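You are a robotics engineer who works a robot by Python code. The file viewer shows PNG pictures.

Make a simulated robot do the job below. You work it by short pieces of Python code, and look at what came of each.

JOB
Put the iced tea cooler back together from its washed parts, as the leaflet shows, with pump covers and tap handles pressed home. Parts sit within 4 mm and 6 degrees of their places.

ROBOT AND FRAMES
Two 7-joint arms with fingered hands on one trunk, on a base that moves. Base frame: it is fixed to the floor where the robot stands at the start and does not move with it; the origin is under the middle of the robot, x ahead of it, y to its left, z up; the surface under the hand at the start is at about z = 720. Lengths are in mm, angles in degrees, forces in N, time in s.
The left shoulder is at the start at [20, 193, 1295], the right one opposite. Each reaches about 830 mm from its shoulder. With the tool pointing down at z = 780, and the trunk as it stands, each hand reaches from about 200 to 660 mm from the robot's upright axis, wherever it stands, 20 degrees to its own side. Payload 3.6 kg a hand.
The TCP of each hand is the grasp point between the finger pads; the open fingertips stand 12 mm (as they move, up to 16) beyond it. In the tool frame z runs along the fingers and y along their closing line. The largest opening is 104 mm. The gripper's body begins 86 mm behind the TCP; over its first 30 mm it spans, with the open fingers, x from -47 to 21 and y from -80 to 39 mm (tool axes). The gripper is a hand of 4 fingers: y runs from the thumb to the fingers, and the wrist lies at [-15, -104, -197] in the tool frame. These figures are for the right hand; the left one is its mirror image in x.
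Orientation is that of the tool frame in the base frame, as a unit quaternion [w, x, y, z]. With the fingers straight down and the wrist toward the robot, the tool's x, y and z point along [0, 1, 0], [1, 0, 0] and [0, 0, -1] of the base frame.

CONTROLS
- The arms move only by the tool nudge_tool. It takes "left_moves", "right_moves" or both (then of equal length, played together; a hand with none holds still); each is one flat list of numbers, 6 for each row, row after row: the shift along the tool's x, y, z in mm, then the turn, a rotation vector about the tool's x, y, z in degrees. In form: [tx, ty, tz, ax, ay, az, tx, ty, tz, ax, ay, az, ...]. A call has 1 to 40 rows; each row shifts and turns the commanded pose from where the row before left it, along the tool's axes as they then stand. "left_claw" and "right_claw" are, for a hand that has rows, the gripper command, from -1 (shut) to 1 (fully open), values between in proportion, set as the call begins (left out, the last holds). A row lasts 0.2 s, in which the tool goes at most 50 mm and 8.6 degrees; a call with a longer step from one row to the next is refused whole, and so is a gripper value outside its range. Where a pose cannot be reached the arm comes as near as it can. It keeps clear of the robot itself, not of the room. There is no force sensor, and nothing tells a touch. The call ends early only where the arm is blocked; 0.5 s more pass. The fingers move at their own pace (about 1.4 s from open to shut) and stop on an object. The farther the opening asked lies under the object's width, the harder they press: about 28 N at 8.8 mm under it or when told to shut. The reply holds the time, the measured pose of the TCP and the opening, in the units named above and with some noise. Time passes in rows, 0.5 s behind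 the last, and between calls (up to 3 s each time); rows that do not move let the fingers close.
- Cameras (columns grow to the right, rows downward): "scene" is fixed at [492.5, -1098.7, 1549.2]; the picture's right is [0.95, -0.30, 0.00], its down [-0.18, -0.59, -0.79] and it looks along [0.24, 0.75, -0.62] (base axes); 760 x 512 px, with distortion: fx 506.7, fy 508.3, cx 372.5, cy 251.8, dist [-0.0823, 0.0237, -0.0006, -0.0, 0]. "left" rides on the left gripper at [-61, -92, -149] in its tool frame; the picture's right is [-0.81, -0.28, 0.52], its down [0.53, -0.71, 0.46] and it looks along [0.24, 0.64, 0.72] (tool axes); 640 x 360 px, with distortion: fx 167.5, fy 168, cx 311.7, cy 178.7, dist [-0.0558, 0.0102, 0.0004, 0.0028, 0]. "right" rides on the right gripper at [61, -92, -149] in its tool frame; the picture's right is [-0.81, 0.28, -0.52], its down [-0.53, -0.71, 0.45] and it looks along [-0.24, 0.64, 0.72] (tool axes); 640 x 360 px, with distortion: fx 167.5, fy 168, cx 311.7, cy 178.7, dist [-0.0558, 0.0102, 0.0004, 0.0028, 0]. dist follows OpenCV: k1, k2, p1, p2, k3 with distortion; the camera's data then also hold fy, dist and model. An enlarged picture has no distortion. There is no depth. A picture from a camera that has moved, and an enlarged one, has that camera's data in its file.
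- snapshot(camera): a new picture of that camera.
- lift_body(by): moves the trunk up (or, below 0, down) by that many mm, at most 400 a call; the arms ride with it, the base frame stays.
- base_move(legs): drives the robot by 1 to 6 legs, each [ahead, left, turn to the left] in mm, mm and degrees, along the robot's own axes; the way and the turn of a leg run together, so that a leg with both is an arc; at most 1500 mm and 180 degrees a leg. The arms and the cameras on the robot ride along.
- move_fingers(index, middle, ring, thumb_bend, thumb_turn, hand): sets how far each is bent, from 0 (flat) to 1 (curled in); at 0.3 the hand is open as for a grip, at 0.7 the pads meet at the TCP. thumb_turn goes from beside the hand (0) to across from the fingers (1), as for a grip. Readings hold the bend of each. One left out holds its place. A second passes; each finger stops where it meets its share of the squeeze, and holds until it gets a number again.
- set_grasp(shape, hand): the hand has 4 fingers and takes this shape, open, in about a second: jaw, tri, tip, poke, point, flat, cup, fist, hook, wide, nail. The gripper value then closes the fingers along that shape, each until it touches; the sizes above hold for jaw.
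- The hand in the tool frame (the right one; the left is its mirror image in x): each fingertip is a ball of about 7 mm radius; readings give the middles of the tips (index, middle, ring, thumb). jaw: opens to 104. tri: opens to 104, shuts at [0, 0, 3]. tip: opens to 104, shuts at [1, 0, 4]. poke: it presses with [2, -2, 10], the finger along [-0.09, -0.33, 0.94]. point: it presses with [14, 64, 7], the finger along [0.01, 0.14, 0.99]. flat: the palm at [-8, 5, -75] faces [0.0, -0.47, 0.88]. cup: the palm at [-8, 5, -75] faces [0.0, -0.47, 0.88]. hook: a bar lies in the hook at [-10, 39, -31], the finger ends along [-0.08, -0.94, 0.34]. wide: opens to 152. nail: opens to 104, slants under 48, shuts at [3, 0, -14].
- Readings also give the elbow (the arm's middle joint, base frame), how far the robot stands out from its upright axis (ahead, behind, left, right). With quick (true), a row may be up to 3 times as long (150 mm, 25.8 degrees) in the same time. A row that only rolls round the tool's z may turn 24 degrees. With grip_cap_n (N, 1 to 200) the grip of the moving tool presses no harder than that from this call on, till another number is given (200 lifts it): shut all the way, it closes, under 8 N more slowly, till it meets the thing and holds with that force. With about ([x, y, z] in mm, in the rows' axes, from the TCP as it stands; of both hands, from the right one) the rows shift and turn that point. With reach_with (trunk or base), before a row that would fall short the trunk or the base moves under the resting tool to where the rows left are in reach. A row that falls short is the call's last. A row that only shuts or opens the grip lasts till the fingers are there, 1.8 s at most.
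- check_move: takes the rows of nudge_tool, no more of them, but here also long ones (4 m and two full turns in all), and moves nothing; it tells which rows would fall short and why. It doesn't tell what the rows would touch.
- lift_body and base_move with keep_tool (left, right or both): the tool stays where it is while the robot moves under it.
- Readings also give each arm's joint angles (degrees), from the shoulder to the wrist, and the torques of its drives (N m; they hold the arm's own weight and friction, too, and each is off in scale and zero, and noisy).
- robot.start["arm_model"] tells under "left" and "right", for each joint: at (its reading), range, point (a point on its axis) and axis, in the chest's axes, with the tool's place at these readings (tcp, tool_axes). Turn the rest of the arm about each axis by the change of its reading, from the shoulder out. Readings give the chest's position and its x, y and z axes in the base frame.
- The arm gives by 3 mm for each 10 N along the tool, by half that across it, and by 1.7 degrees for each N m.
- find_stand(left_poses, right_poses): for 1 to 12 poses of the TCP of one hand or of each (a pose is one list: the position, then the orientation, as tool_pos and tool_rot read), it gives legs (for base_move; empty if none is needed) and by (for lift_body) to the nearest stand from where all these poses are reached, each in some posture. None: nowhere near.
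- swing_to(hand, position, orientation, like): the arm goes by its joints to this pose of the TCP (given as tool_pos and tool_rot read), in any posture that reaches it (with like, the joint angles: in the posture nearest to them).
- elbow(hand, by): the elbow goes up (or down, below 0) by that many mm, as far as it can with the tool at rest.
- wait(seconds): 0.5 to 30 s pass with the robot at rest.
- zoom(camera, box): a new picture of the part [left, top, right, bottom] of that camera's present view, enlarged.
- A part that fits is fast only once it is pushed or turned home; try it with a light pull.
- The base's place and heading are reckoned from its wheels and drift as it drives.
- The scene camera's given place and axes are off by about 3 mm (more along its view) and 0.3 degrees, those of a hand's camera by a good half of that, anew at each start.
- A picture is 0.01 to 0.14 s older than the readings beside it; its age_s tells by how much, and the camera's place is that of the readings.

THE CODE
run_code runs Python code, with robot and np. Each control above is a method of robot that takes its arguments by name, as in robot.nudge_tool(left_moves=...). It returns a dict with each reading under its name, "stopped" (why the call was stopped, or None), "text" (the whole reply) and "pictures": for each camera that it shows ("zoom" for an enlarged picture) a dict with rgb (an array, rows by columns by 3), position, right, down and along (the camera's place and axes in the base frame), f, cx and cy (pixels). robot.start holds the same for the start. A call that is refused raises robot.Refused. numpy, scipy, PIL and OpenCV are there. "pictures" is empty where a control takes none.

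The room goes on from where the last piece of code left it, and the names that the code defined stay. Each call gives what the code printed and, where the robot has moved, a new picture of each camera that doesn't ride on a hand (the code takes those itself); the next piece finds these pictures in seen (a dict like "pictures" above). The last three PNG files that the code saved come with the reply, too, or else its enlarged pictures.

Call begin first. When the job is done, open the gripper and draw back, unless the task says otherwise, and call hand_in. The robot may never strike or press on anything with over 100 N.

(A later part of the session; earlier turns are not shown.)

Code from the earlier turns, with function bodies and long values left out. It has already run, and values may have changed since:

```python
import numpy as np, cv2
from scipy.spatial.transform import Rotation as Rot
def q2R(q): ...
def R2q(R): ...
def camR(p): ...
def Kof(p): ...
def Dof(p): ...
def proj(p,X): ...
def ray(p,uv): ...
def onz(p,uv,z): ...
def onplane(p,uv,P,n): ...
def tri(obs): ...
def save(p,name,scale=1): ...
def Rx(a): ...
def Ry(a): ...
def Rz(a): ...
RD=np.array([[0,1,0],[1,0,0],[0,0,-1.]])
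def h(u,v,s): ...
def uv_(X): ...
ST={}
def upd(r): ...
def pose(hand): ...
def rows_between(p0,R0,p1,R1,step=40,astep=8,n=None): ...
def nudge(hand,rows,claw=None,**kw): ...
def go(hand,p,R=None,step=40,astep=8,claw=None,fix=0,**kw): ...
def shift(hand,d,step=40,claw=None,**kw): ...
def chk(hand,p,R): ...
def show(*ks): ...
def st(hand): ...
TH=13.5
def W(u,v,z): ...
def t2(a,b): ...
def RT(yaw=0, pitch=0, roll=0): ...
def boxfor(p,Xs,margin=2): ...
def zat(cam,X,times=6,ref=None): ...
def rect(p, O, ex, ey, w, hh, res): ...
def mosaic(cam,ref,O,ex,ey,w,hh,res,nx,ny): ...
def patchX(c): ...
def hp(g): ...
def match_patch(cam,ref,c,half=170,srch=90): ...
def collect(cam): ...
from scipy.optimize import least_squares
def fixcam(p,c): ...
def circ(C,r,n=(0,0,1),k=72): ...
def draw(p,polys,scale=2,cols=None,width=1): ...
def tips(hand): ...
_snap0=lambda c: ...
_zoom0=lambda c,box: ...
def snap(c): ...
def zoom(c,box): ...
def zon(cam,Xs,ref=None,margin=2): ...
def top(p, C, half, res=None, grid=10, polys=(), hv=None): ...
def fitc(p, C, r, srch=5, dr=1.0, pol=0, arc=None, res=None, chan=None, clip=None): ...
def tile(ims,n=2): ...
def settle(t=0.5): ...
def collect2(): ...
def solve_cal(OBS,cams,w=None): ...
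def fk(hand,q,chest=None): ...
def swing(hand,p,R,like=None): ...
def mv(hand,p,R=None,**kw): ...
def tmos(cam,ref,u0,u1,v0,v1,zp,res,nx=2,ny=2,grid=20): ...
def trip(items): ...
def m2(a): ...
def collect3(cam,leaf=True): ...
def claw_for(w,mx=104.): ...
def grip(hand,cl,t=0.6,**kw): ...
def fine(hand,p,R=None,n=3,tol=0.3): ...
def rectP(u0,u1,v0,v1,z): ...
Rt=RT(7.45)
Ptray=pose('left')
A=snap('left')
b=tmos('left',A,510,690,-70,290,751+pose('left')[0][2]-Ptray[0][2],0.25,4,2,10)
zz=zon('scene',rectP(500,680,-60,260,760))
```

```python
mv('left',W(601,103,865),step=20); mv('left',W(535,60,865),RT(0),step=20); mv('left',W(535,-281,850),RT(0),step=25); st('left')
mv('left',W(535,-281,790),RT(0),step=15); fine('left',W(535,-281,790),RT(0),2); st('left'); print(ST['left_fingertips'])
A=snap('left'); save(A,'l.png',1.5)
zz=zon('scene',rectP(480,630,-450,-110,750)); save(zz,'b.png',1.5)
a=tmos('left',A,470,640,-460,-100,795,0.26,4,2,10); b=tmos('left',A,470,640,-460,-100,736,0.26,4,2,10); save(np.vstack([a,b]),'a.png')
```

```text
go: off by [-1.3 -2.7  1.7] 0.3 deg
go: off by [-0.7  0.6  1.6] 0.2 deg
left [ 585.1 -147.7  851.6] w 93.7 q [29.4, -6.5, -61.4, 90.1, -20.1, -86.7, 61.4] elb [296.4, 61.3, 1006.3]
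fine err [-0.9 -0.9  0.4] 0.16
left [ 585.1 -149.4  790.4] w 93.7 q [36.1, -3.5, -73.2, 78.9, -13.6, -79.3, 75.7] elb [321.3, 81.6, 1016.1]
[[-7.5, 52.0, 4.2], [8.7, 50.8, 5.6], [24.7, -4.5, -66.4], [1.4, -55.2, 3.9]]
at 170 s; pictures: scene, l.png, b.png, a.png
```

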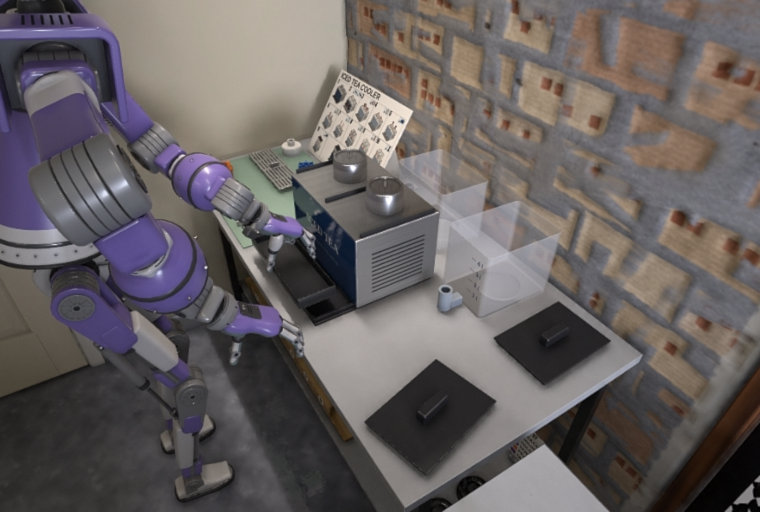

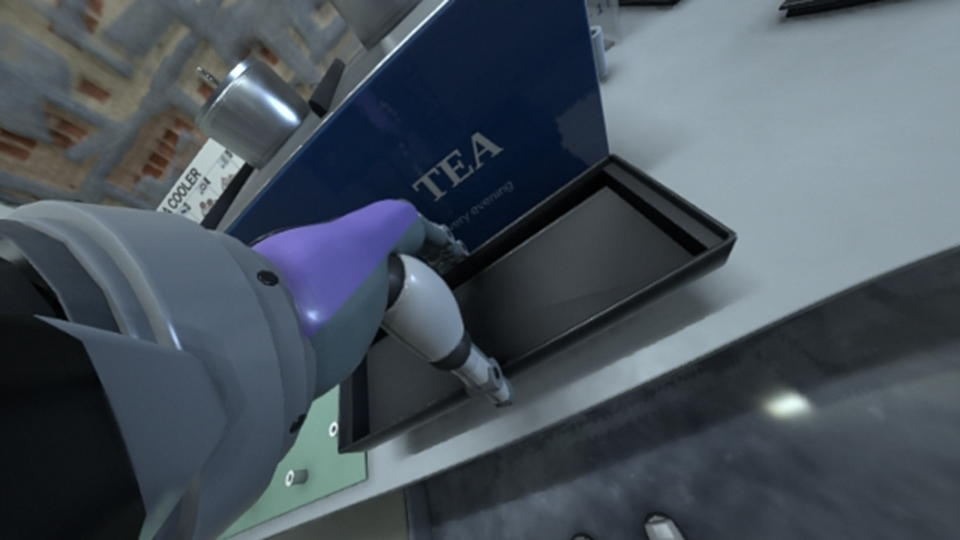

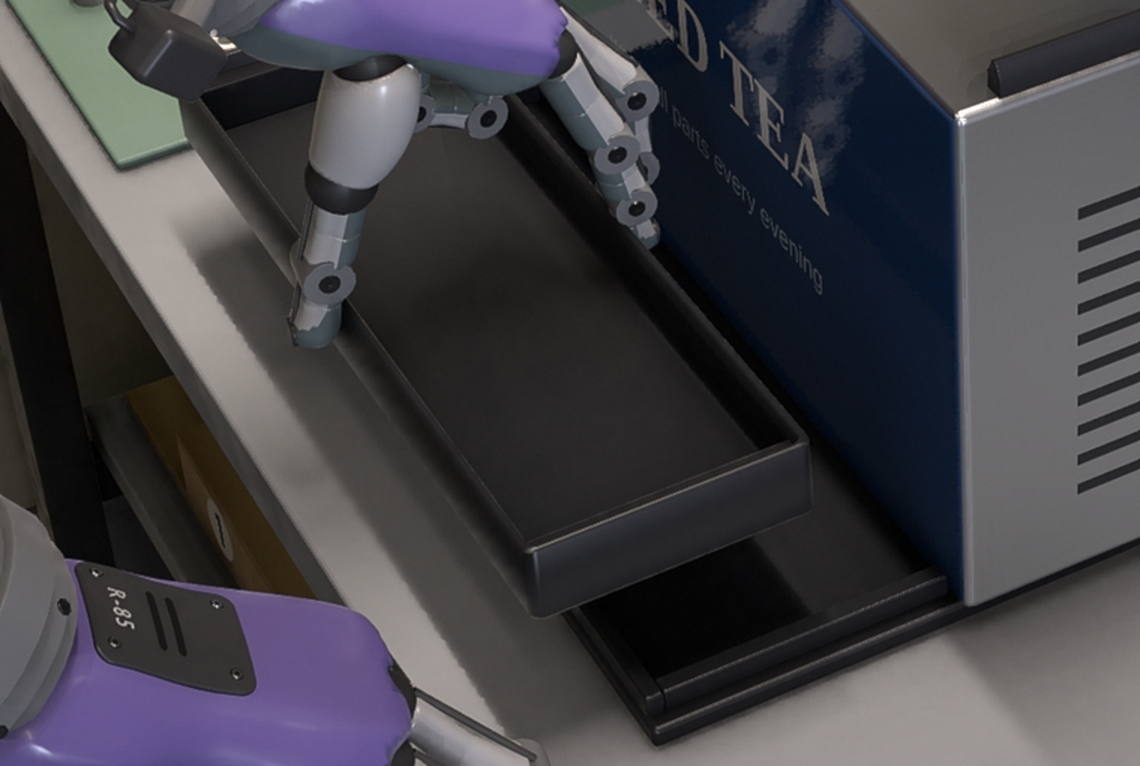

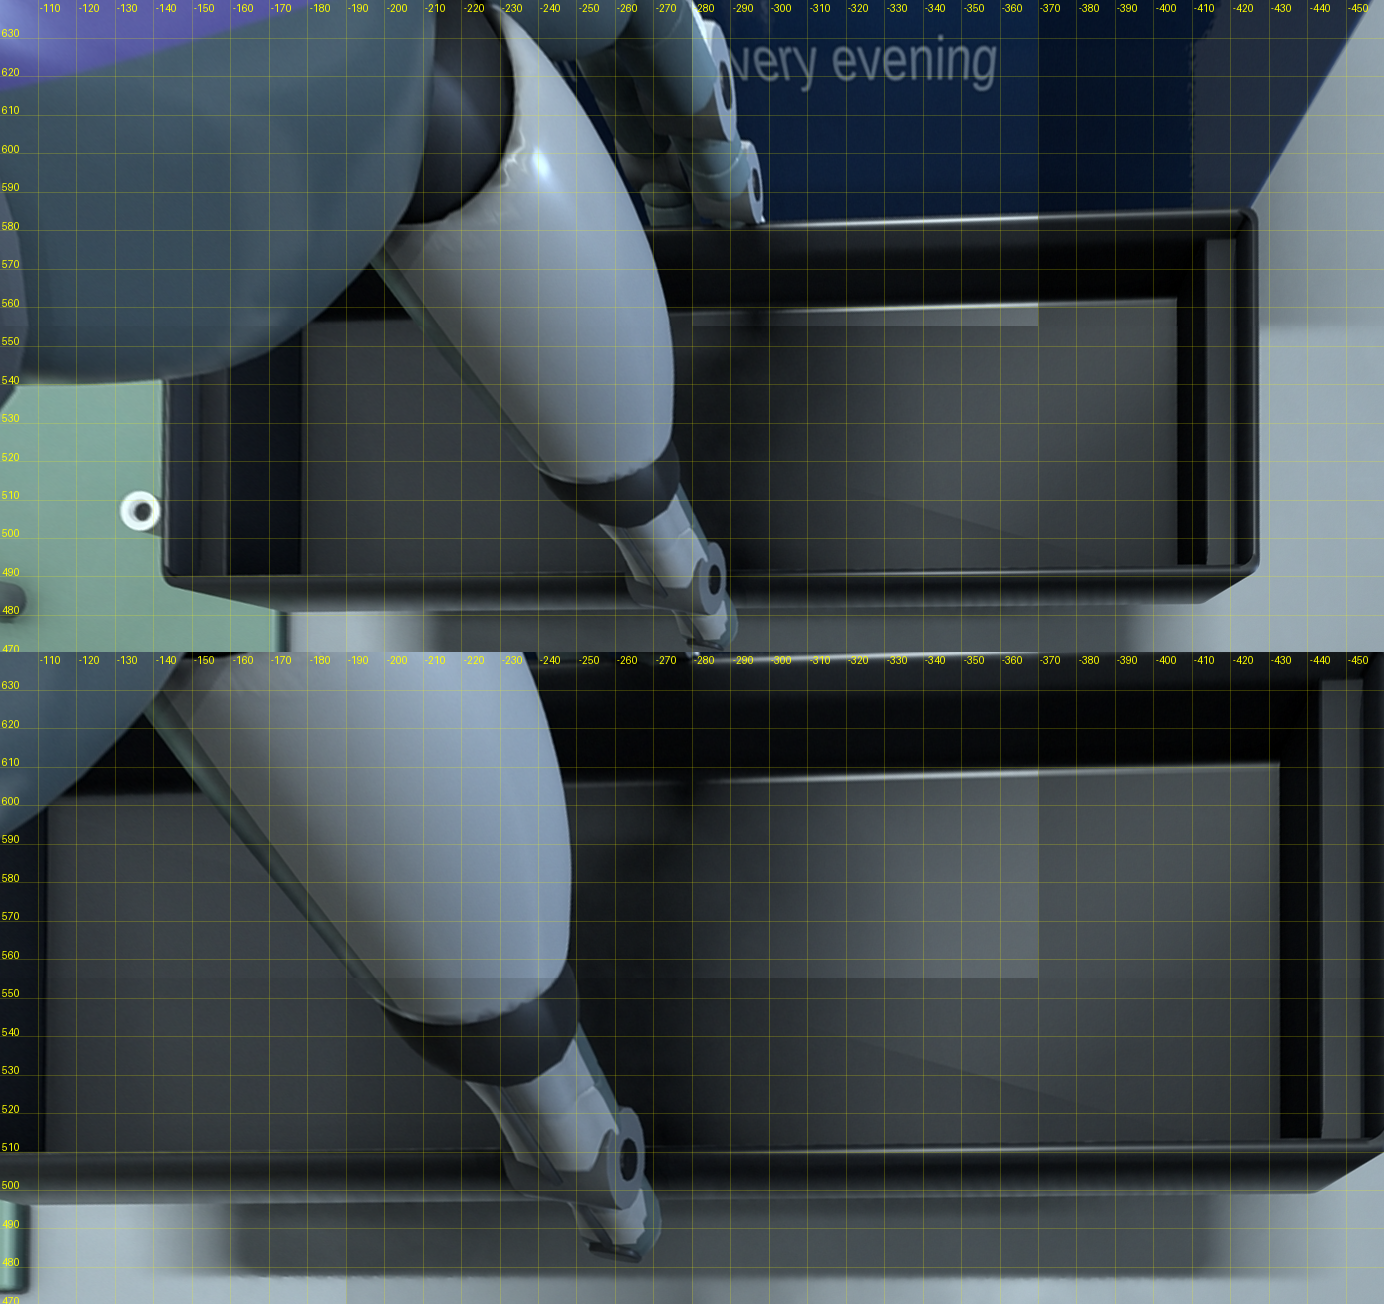

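```python
def fitpose(model,rays,x0,wrot=0.0):
    # model points (n,3) in a table-aligned frame; rays: list of (origin, point)
    def res(x):
        R=Rz(TH)@Rot.from_rotvec(np.radians(x[3:])).as_matrix(); out=[]
        for m,(o,P) in zip(model,rays):
            X=W(*x[:3])+R@np.array(m,float); d=(P-o)/np.linalg.norm(P-o); e=X-o; out+=list(e-d*(e@d))
        return np.r_[out,wrot*x[3:5]]
    s=least_squares(res,x0); return s.x,np.abs(s.fun).max()
o=A['position']
xt,e=fitpose([(-46.7,146,0),(-46.7,-146,0),(46.7,-146,0)],[(o,W(487.5,-142.5,795)),(o,W(491,-427.5,795)),(o,W(585.7,-427,795))],[535,-281,795,0,0,0],0.01); print(xt,e)
mv('right',W(480,-560,900),RT(0)); mv('right',W(540,-500,900),RT(0)); settle(); st('right')
B=snap('right'); print(uv_(B['position'])); save(B,'r.png',1.5)
zz=zon('right',rectP(480,630,-460,-380,760)); save(zz,'b.png',2)
```

```text
[ 536.5 -279.8  793.    -1.7    0.3    0.1] 0.017408061892462186
go: off by [ 1.7 -1.6  3.4] 0.6 deg
go: off by [-2.9  0.7 -0.3] 0.2 deg
right [ 638.8 -359.6  899.6] w 103.9 q [7.8, 81.9, -31.2, 118.1, 28.9, -37.8, 58.8] elb [353.6, -572.8, 1231.7]
[ 443.  -439.1 1051.1]
at 173 s; pictures: scene, r.png, b.png
```

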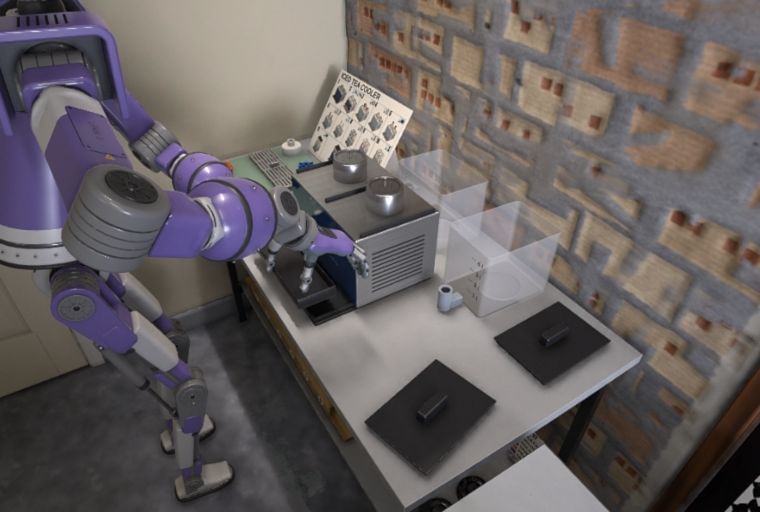

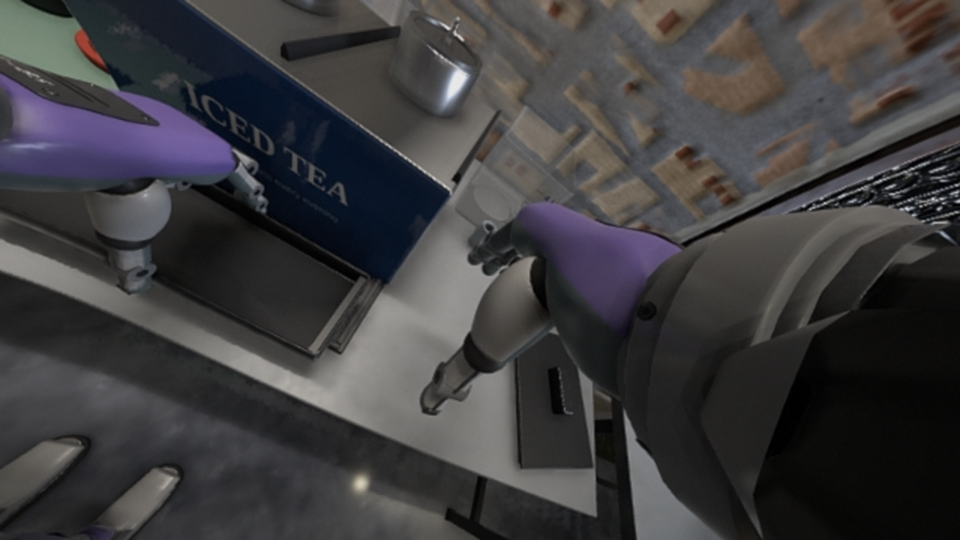

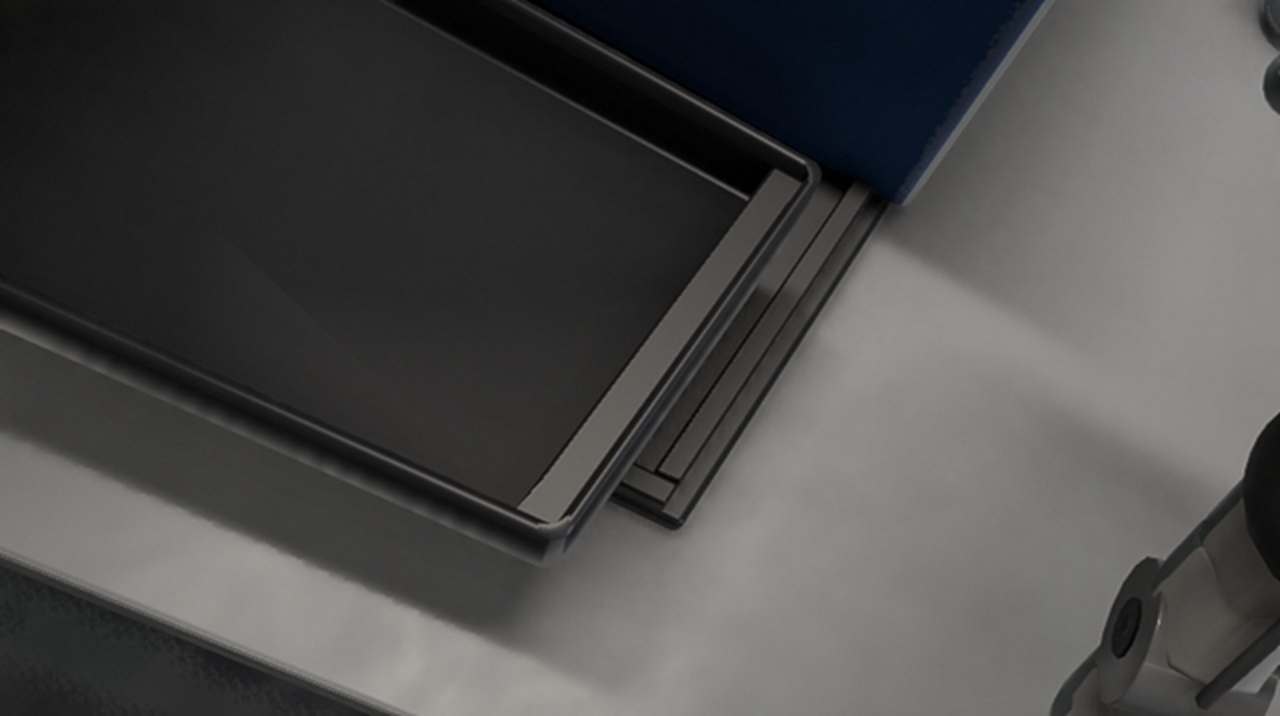

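```python
p,R=pose('left'); Rtray=Rz(TH)@Rot.from_rotvec(np.radians(xt[3:])).as_matrix()
HOLD=(R.T@(W(*xt[:3])-p),R.T@Rtray)
def hand_for(P,Ro,hold=None):
    hold=hold or HOLD
    R=Ro@hold[1].T; return np.array(P)-R@hold[0],R
pt,Rt=hand_for(W(537,-281.2,768),Rz(TH)@Ry(4))
mv('left',pt,Rt,step=6); fine('left',pt,Rt,2); st('left')
A=snap('left'); B=snap('right')
a=tmos('left',A,470,640,-460,-100,768,0.26,4,2,10); save(a,'a.png')
b=tmos('right',B,480,630,-460,-390,735,0.2,1,2,10); save(b,'b.png')
zz=zon('scene',rectP(480,630,-450,-380,750)); save(zz,'c.png',1.5)
```

```text
go: off by [ 1.4  1.1 -2.2] 0.3 deg
fine err [-0.1 -0.4 -0.7] 0.13
left [ 585.8 -151.3  764.8] w 93.1 q [45.6, -4.9, -84.9, 70.4, 0.1, -77.1, 84.1] elb [361.2, 81.4, 1042.9]
at 176 s; pictures: scene, a.png, b.png, c.png
```

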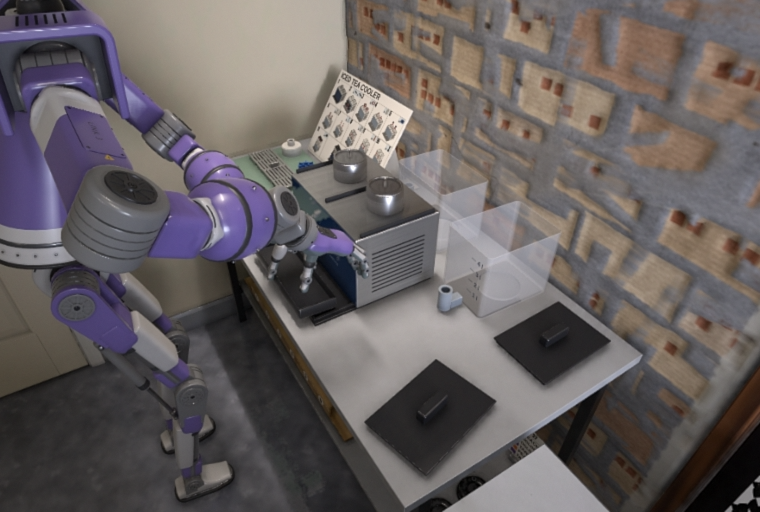

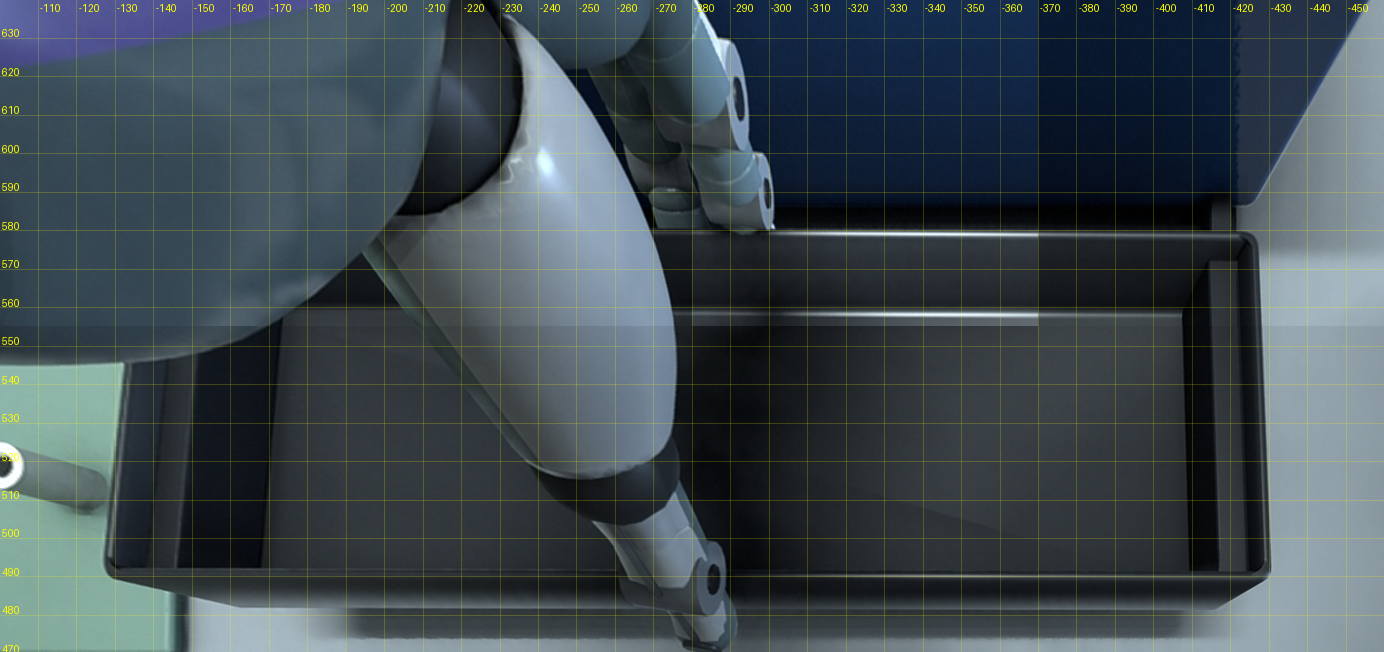

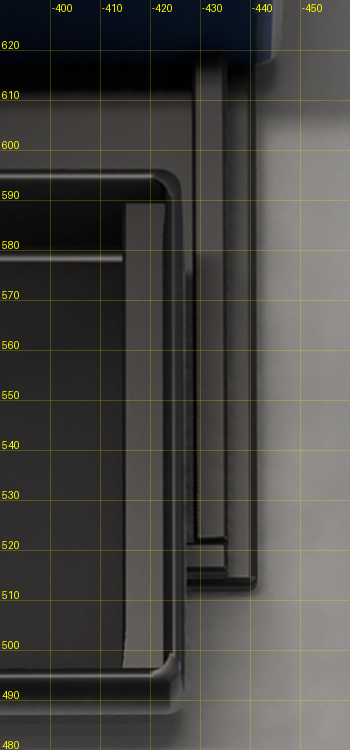

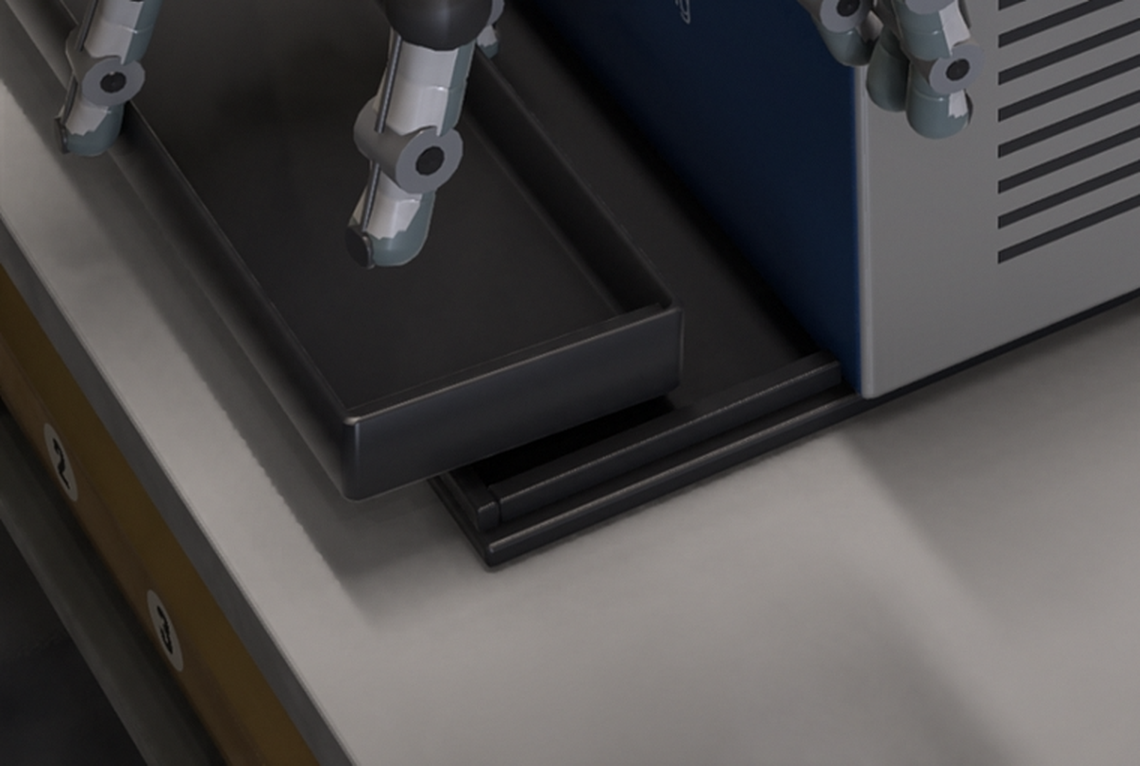

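```python
shift('left',[0,0,-6],step=2); st('left')
grip('left',claw_for(101),0.6)
shift('left',[0,0,40],step=10)
B=snap('right'); A=snap('left')
b=tmos('right',B,480,630,-460,-390,735,0.2,1,2,10); save(b,'b.png')
a=tmos('left',A,470,640,-460,-100,762,0.26,4,2,10); save(a,'a.png')
zz=zon('scene',rectP(480,630,-450,-110,750)); save(zz,'c.png',1.5)
```

```text
left [ 586.  -150.8  759.4] w 93.1 q [45.3, -5.1, -85.0, 69.0, -0.2, -76.0, 84.2] elb [359.7, 80.6, 1041.7]
grip 98.6 [[-9.1, 56.8, 4.1], [8.7, 53.7, 4.9], [24.7, -4.5, -66.4], [-0.1, -58.9, 1.7]]
at 180 s; pictures: scene, b.png, a.png, c.png
```

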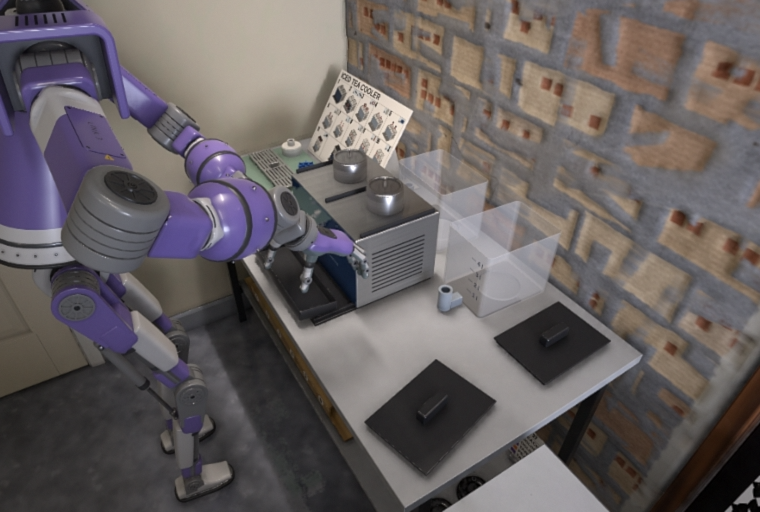

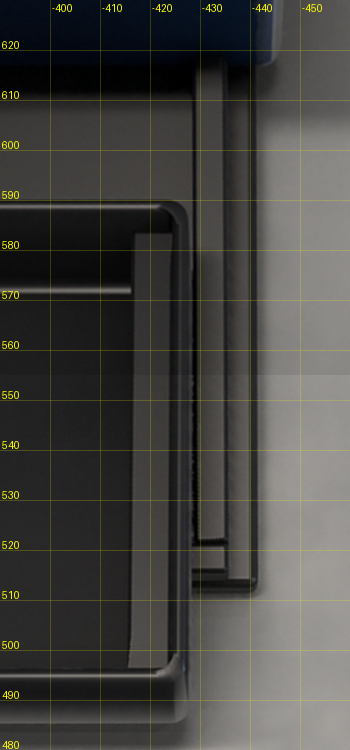

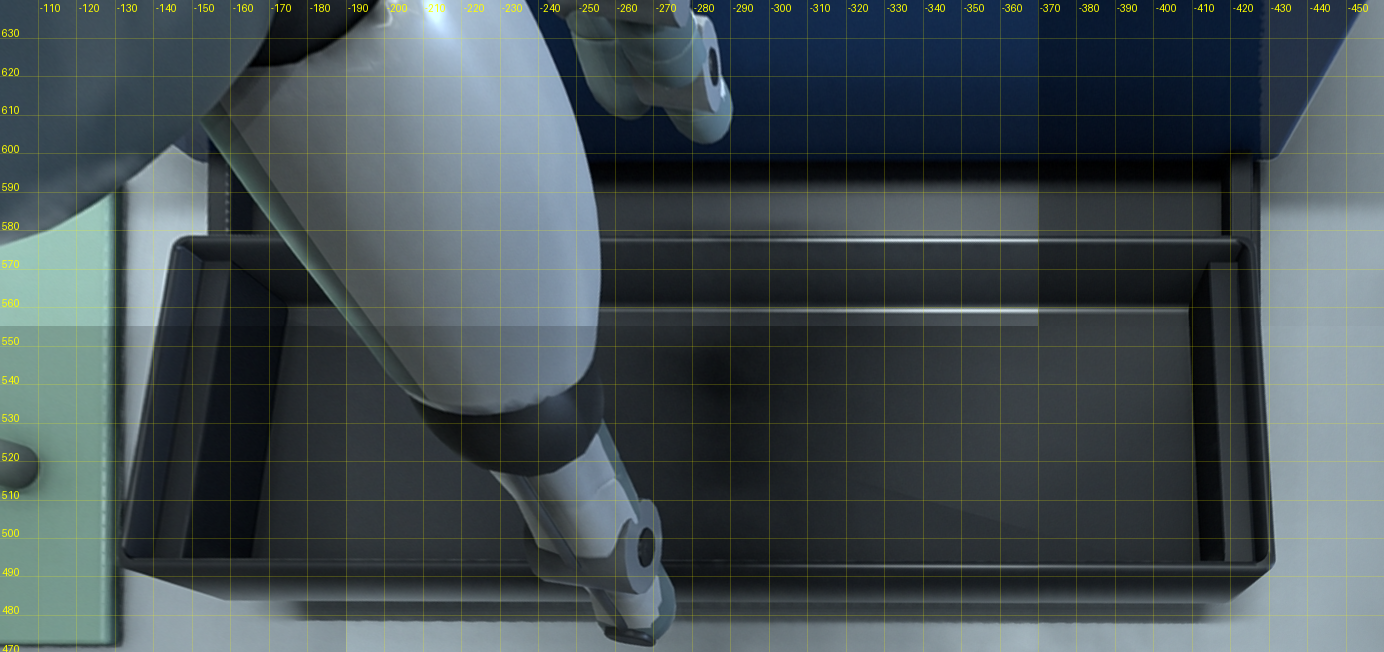

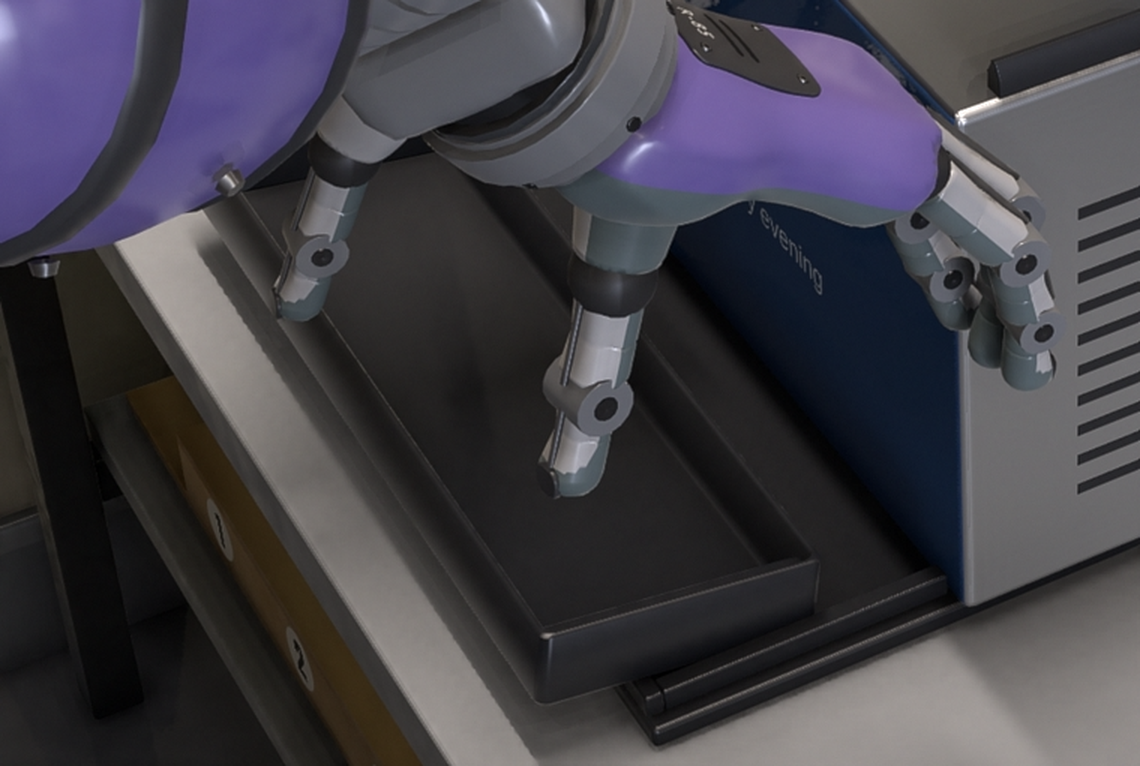

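```python
grip('left',claw_for(40),0.8)
mv('left',W(500,-281,790),RT(0),step=12); mv('left',W(500,-281,754),RT(0),step=8); fine('left',W(500,-281,754),RT(0),1)
mv('left',W(535,-281,753),RT(0),step=3); print(uv_(pose('left')[0]),ST['left_fingertips'])
B=snap('right')
b=tmos('right',B,480,630,-460,-390,735,0.2,1,2,10); save(b,'b.png')
zz=zon('scene',rectP(480,630,-450,-380,750)); save(zz,'c.png',1.5)
```

```text
grip 39.7 [[-8.3, 26.8, 3.7], [9.3, 27.1, 3.1], [24.5, -7.2, -56.0], [-0.2, -28.5, 4.0]]
go: off by [ 0.2 -1.8  1. ] 0.4 deg
go: off by [ 0.6  0.8 -1.1] 0.3 deg
fine err [-0.9 -0.1 -0.8] 0.35
go: off by [-0.   2.3  0.4] 0.2 deg
[ 535.5 -278.7  753.4] [[-8.3, 26.8, 3.7], [9.3, 27.1, 3.1], [24.5, -7.2, -56.0], [-0.2, -28.5, 4.0]]
at 188 s; pictures: scene, b.png, c.png
```

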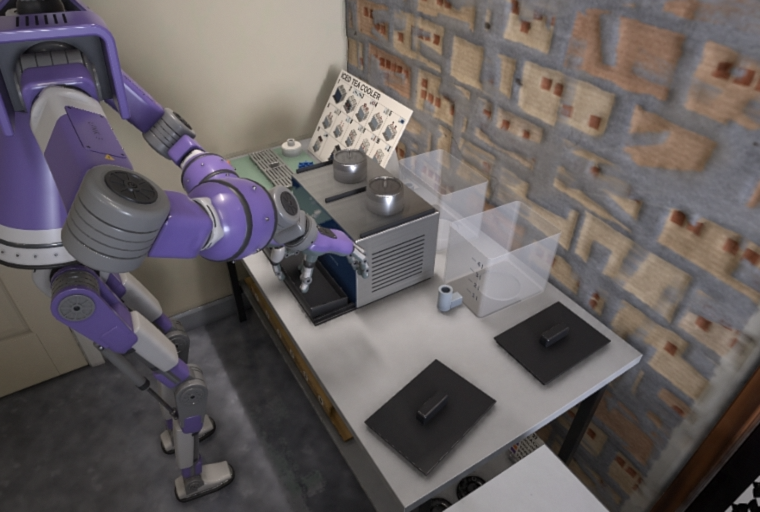

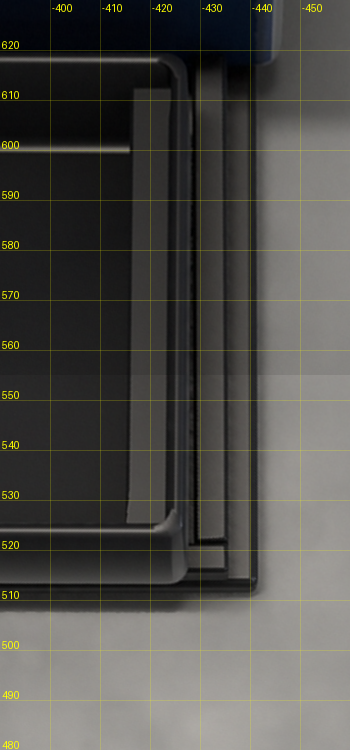

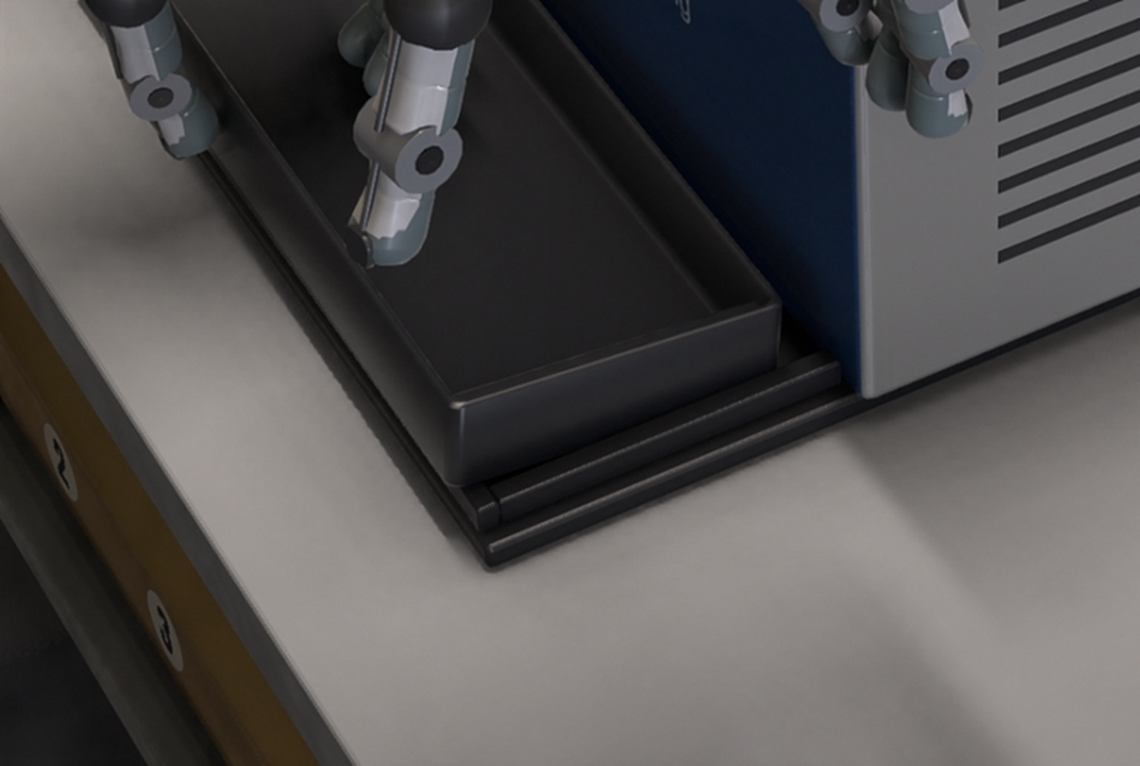

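```python
shift('left',W(8.5,0,0),step=1.5); print(uv_(pose('left')[0]),ST['left_fingertips'])
shift('left',W(-6,0,0),step=2); shift('left',[0,0,50],step=15)
B=snap('right'); A=snap('left')
b=tmos('right',B,480,630,-460,-390,735,0.2,1,2,10); save(b,'b.png')
a=tmos('left',A,470,640,-460,-100,755,0.26,4,2,10); save(a,'a.png')
zz=zon('scene',rectP(480,630,-450,-110,750)); save(zz,'c.png',1.5)
```

```text
[ 544.7 -278.8  753.9] [[-8.3, 26.8, 3.7], [9.3, 27.1, 3.1], [24.5, -7.2, -56.0], [-0.2, -28.5, 4.0]]
at 192 s; pictures: scene, b.png, a.png, c.png
```

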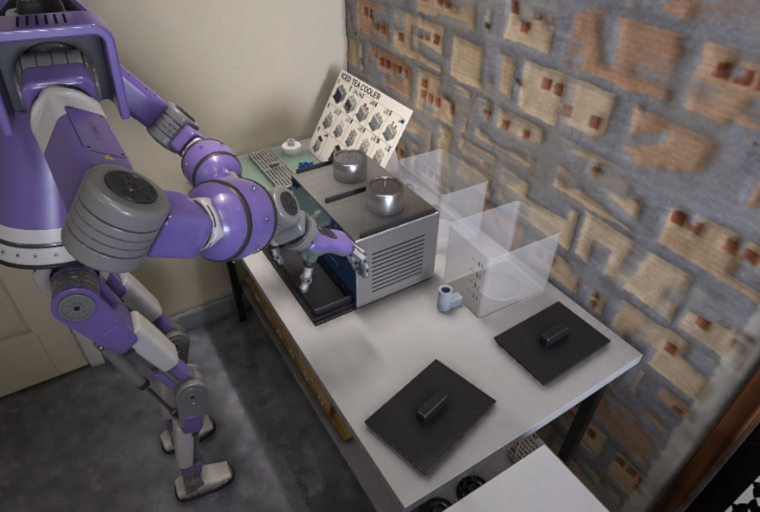

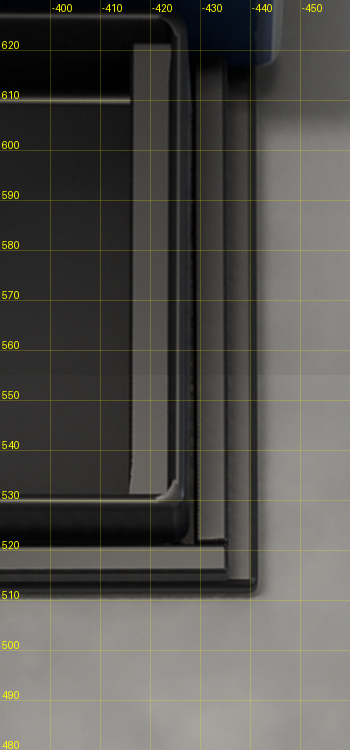

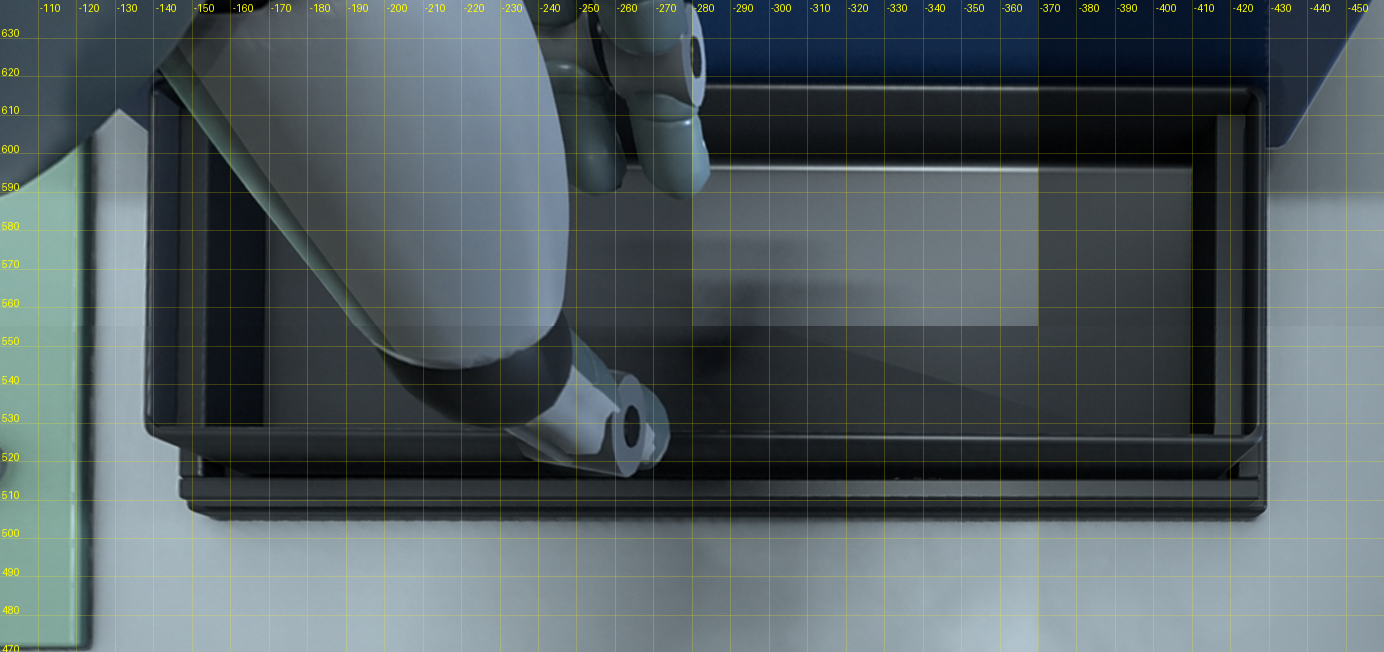

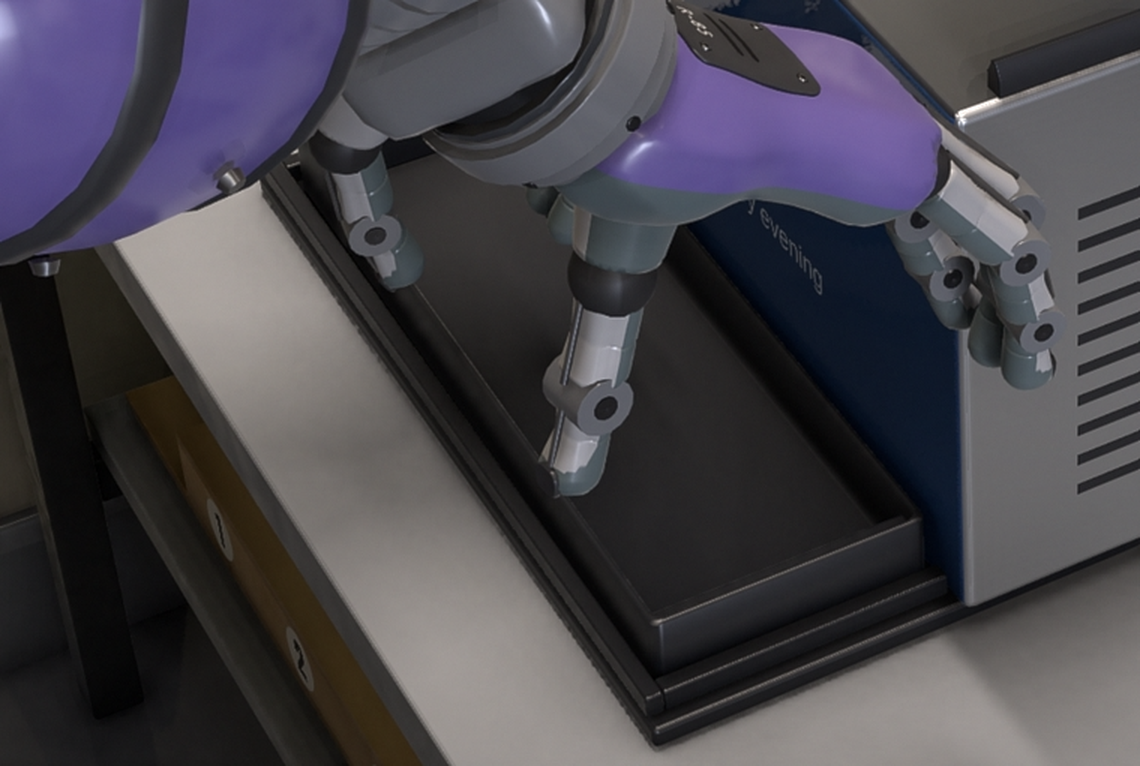

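```python
mv('left',W(520,-200,900),RT(0)); mv('left',W(530,0,920),RT(-20)); 
Rg=Rz(TH)@Ry(-12)@Rz(-90)@RD
mv('left',W(690,200,900),RT(-50)); st('left')
mv('left',W(708,257,830),Rg,step=25,claw=claw_for(26)); fine('left',W(708,257,830),Rg,1); st('left'); show('stands out')
A=snap('left'); print(uv_(A['position'])); save(A,'l.png',1.5)
a=tmos('left',A,650,760,100,420,739,0.23,4,2,10); save(a,'a.png')
zz=zat('scene',W(708,257,760),6); save(zz,'c.png',1.5)
```

```text
go: off by [ 2.5 -0.8  2.7] 0.3 deg
go: off by [-2.6  2.7  0.4] 0.4 deg
go: off by [ 0.6 -3.3 -1.6] 0.3 deg
left [624.8 352.3 898.4] w 40.0 q [70.9, 57.1, -78.9, 64.8, 115.8, -45.8, -61.4] elb [286.6, 376.7, 1199.9]
Traceback (most recent call last):
  File "code39", line 5, in <module>
    mv('left',W(708,257,830),Rg,step=25,claw=claw_for(26)); fine('left',W(708,257,830),Rg,1); st('left'); show('stands out')
    ~~^^^^^^^^^^^^^^^^^^^^^^^^^^^^^^^^^^^^^^^^^^^^^^^^^^^^
RuntimeError: left hand would fall short: row 4, 5 (row 4: the arm is stretched; short by 12.0 mm and 5.0 degrees; the last pose is in reach with the trunk moved by -100.0 mm; with reach_with the robot looks for a place from which the rows are in reach)
left fingertips at the last pose, as now bent (base frame): [[627.0, 388.0, 826.0], [643.0, 392.0, 830.0], [638.0, 426.0, 891.0], [621.0, 443.0, 828.0]]
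at 197 s; pictures: scene
```

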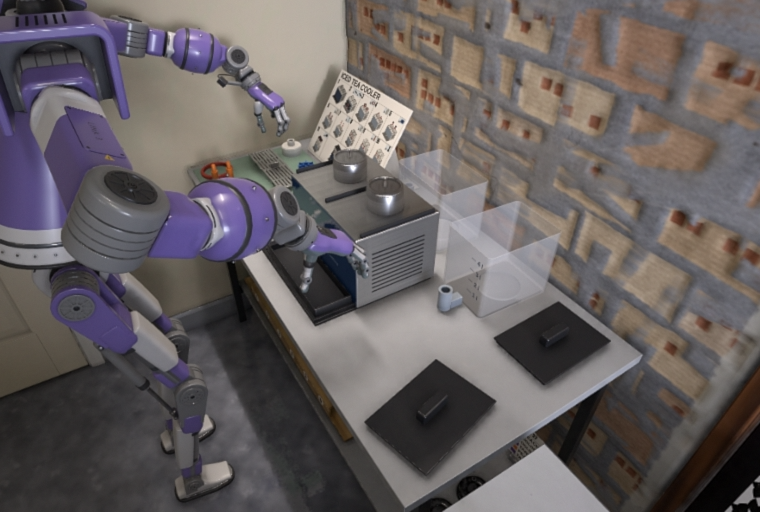

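```python
mv('right',W(480,-600,1020),RT(0)); st('right')
mv('left',W(660,200,1020),RT(-50))
r=upd(robot.lift_body(by=-120)); show('chest position','chest axes','stands out','robot x, y, heading'); print(uv_(ST['chest position'])); st('left'); st('right')
print(chk('left',W(708,257,750),Rg)[:300])
```

```text
go: off by [-0.7 -0.8 -1.1] 0.4 deg
right [ 606.1 -472.2 1018.9] w 103.9 q [18.5, 121.4, -53.1, 121.3, 23.5, -4.7, 84.3] elb [327.3, -547.8, 1434.9]
go: off by [-0.9 -2.1 -0.8] 0.4 deg
chest position [253.5, -82.8, 1172.4]
chest axes [[0.8564, 0.1971, -0.4772], [-0.2243, 0.9745, 0.0], [0.4651, 0.107, 0.8788]]
stands out [540.0, 260.0, 560.0, 559.0]
robot x, y, heading [200.7, -91.8, 13.0]
[ 227.2 -139.7 1172.4]
left [596.6 348.6 902.2] w 40.0 q [59.8, 74.8, -31.8, 99.2, 98.5, -61.9, -37.1] elb [231.0, 411.7, 1093.7]
right [ 608.2 -472.9  899.6] w 103.9 q [49.1, 126.5, -67.9, 127.4, 34.8, -2.8, 67.7] elb [327.3, -537.8, 1318.8]
every row is in reach
left fingertips at the last pose, as now bent (base frame): [[626.0, 387.0, 744.0], [642.0, 391.0, 748.0], [637.0, 425.0, 809.0], [621.0, 442.0, 746.0]]
at 201 s; pictures: scene
```

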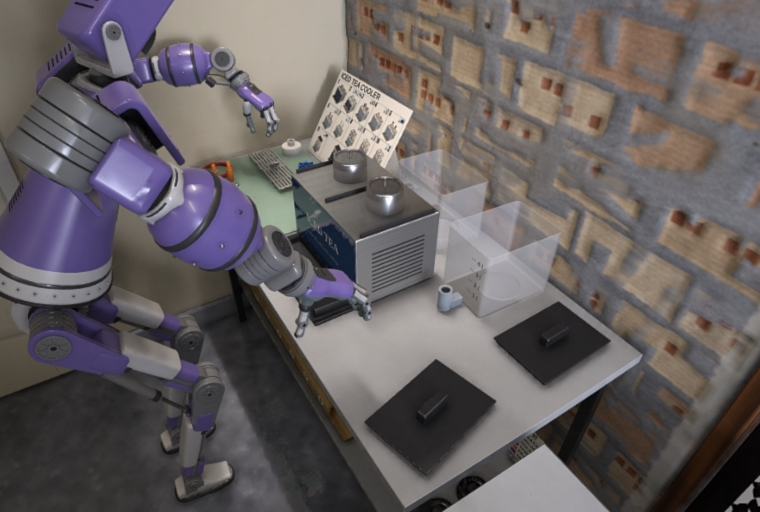

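```python
r=upd(robot.elbow(hand='right',by=-300)); st('right')
r=upd(robot.elbow(hand='left',by=-60)); st('left')
mv('left',W(708,257,830),Rg,step=25,claw=claw_for(26)); fine('left',W(708,257,830),Rg,1); st('left'); show('stands out')
A=snap('left'); print(uv_(A['position'])); save(A,'l.png',1.5)
a=tmos('left',A,650,760,100,420,739,0.23,4,2,10); save(a,'a.png')
zz=zat('scene',W(708,257,760),6); save(zz,'c.png',1.5)
```

```text
right [ 607.6 -470.7  898. ] w 103.9 q [147.8, 130.0, -117.2, 127.2, 73.3, -60.8, -0.1] elb [224.2, -551.4, 1063.2]
left [594.7 348.6 902.6] w 39.8 q [46.9, 61.8, -7.0, 99.3, 86.7, -76.4, -36.5] elb [242.4, 388.7, 1028.9]
fine err [ 0.1 -0.4 -0.8] 0.38
left [628.6 414.8 829.2] w 28.5 q [68.3, 49.4, -19.4, 58.3, 88.5, -91.9, -103.2] elb [327.4, 366.8, 1020.9]
stands out [564.0, 260.0, 580.0, 534.0]
[620.6 347.9 965.3]
at 208 s; pictures: scene, l.png, a.png, c.png
```

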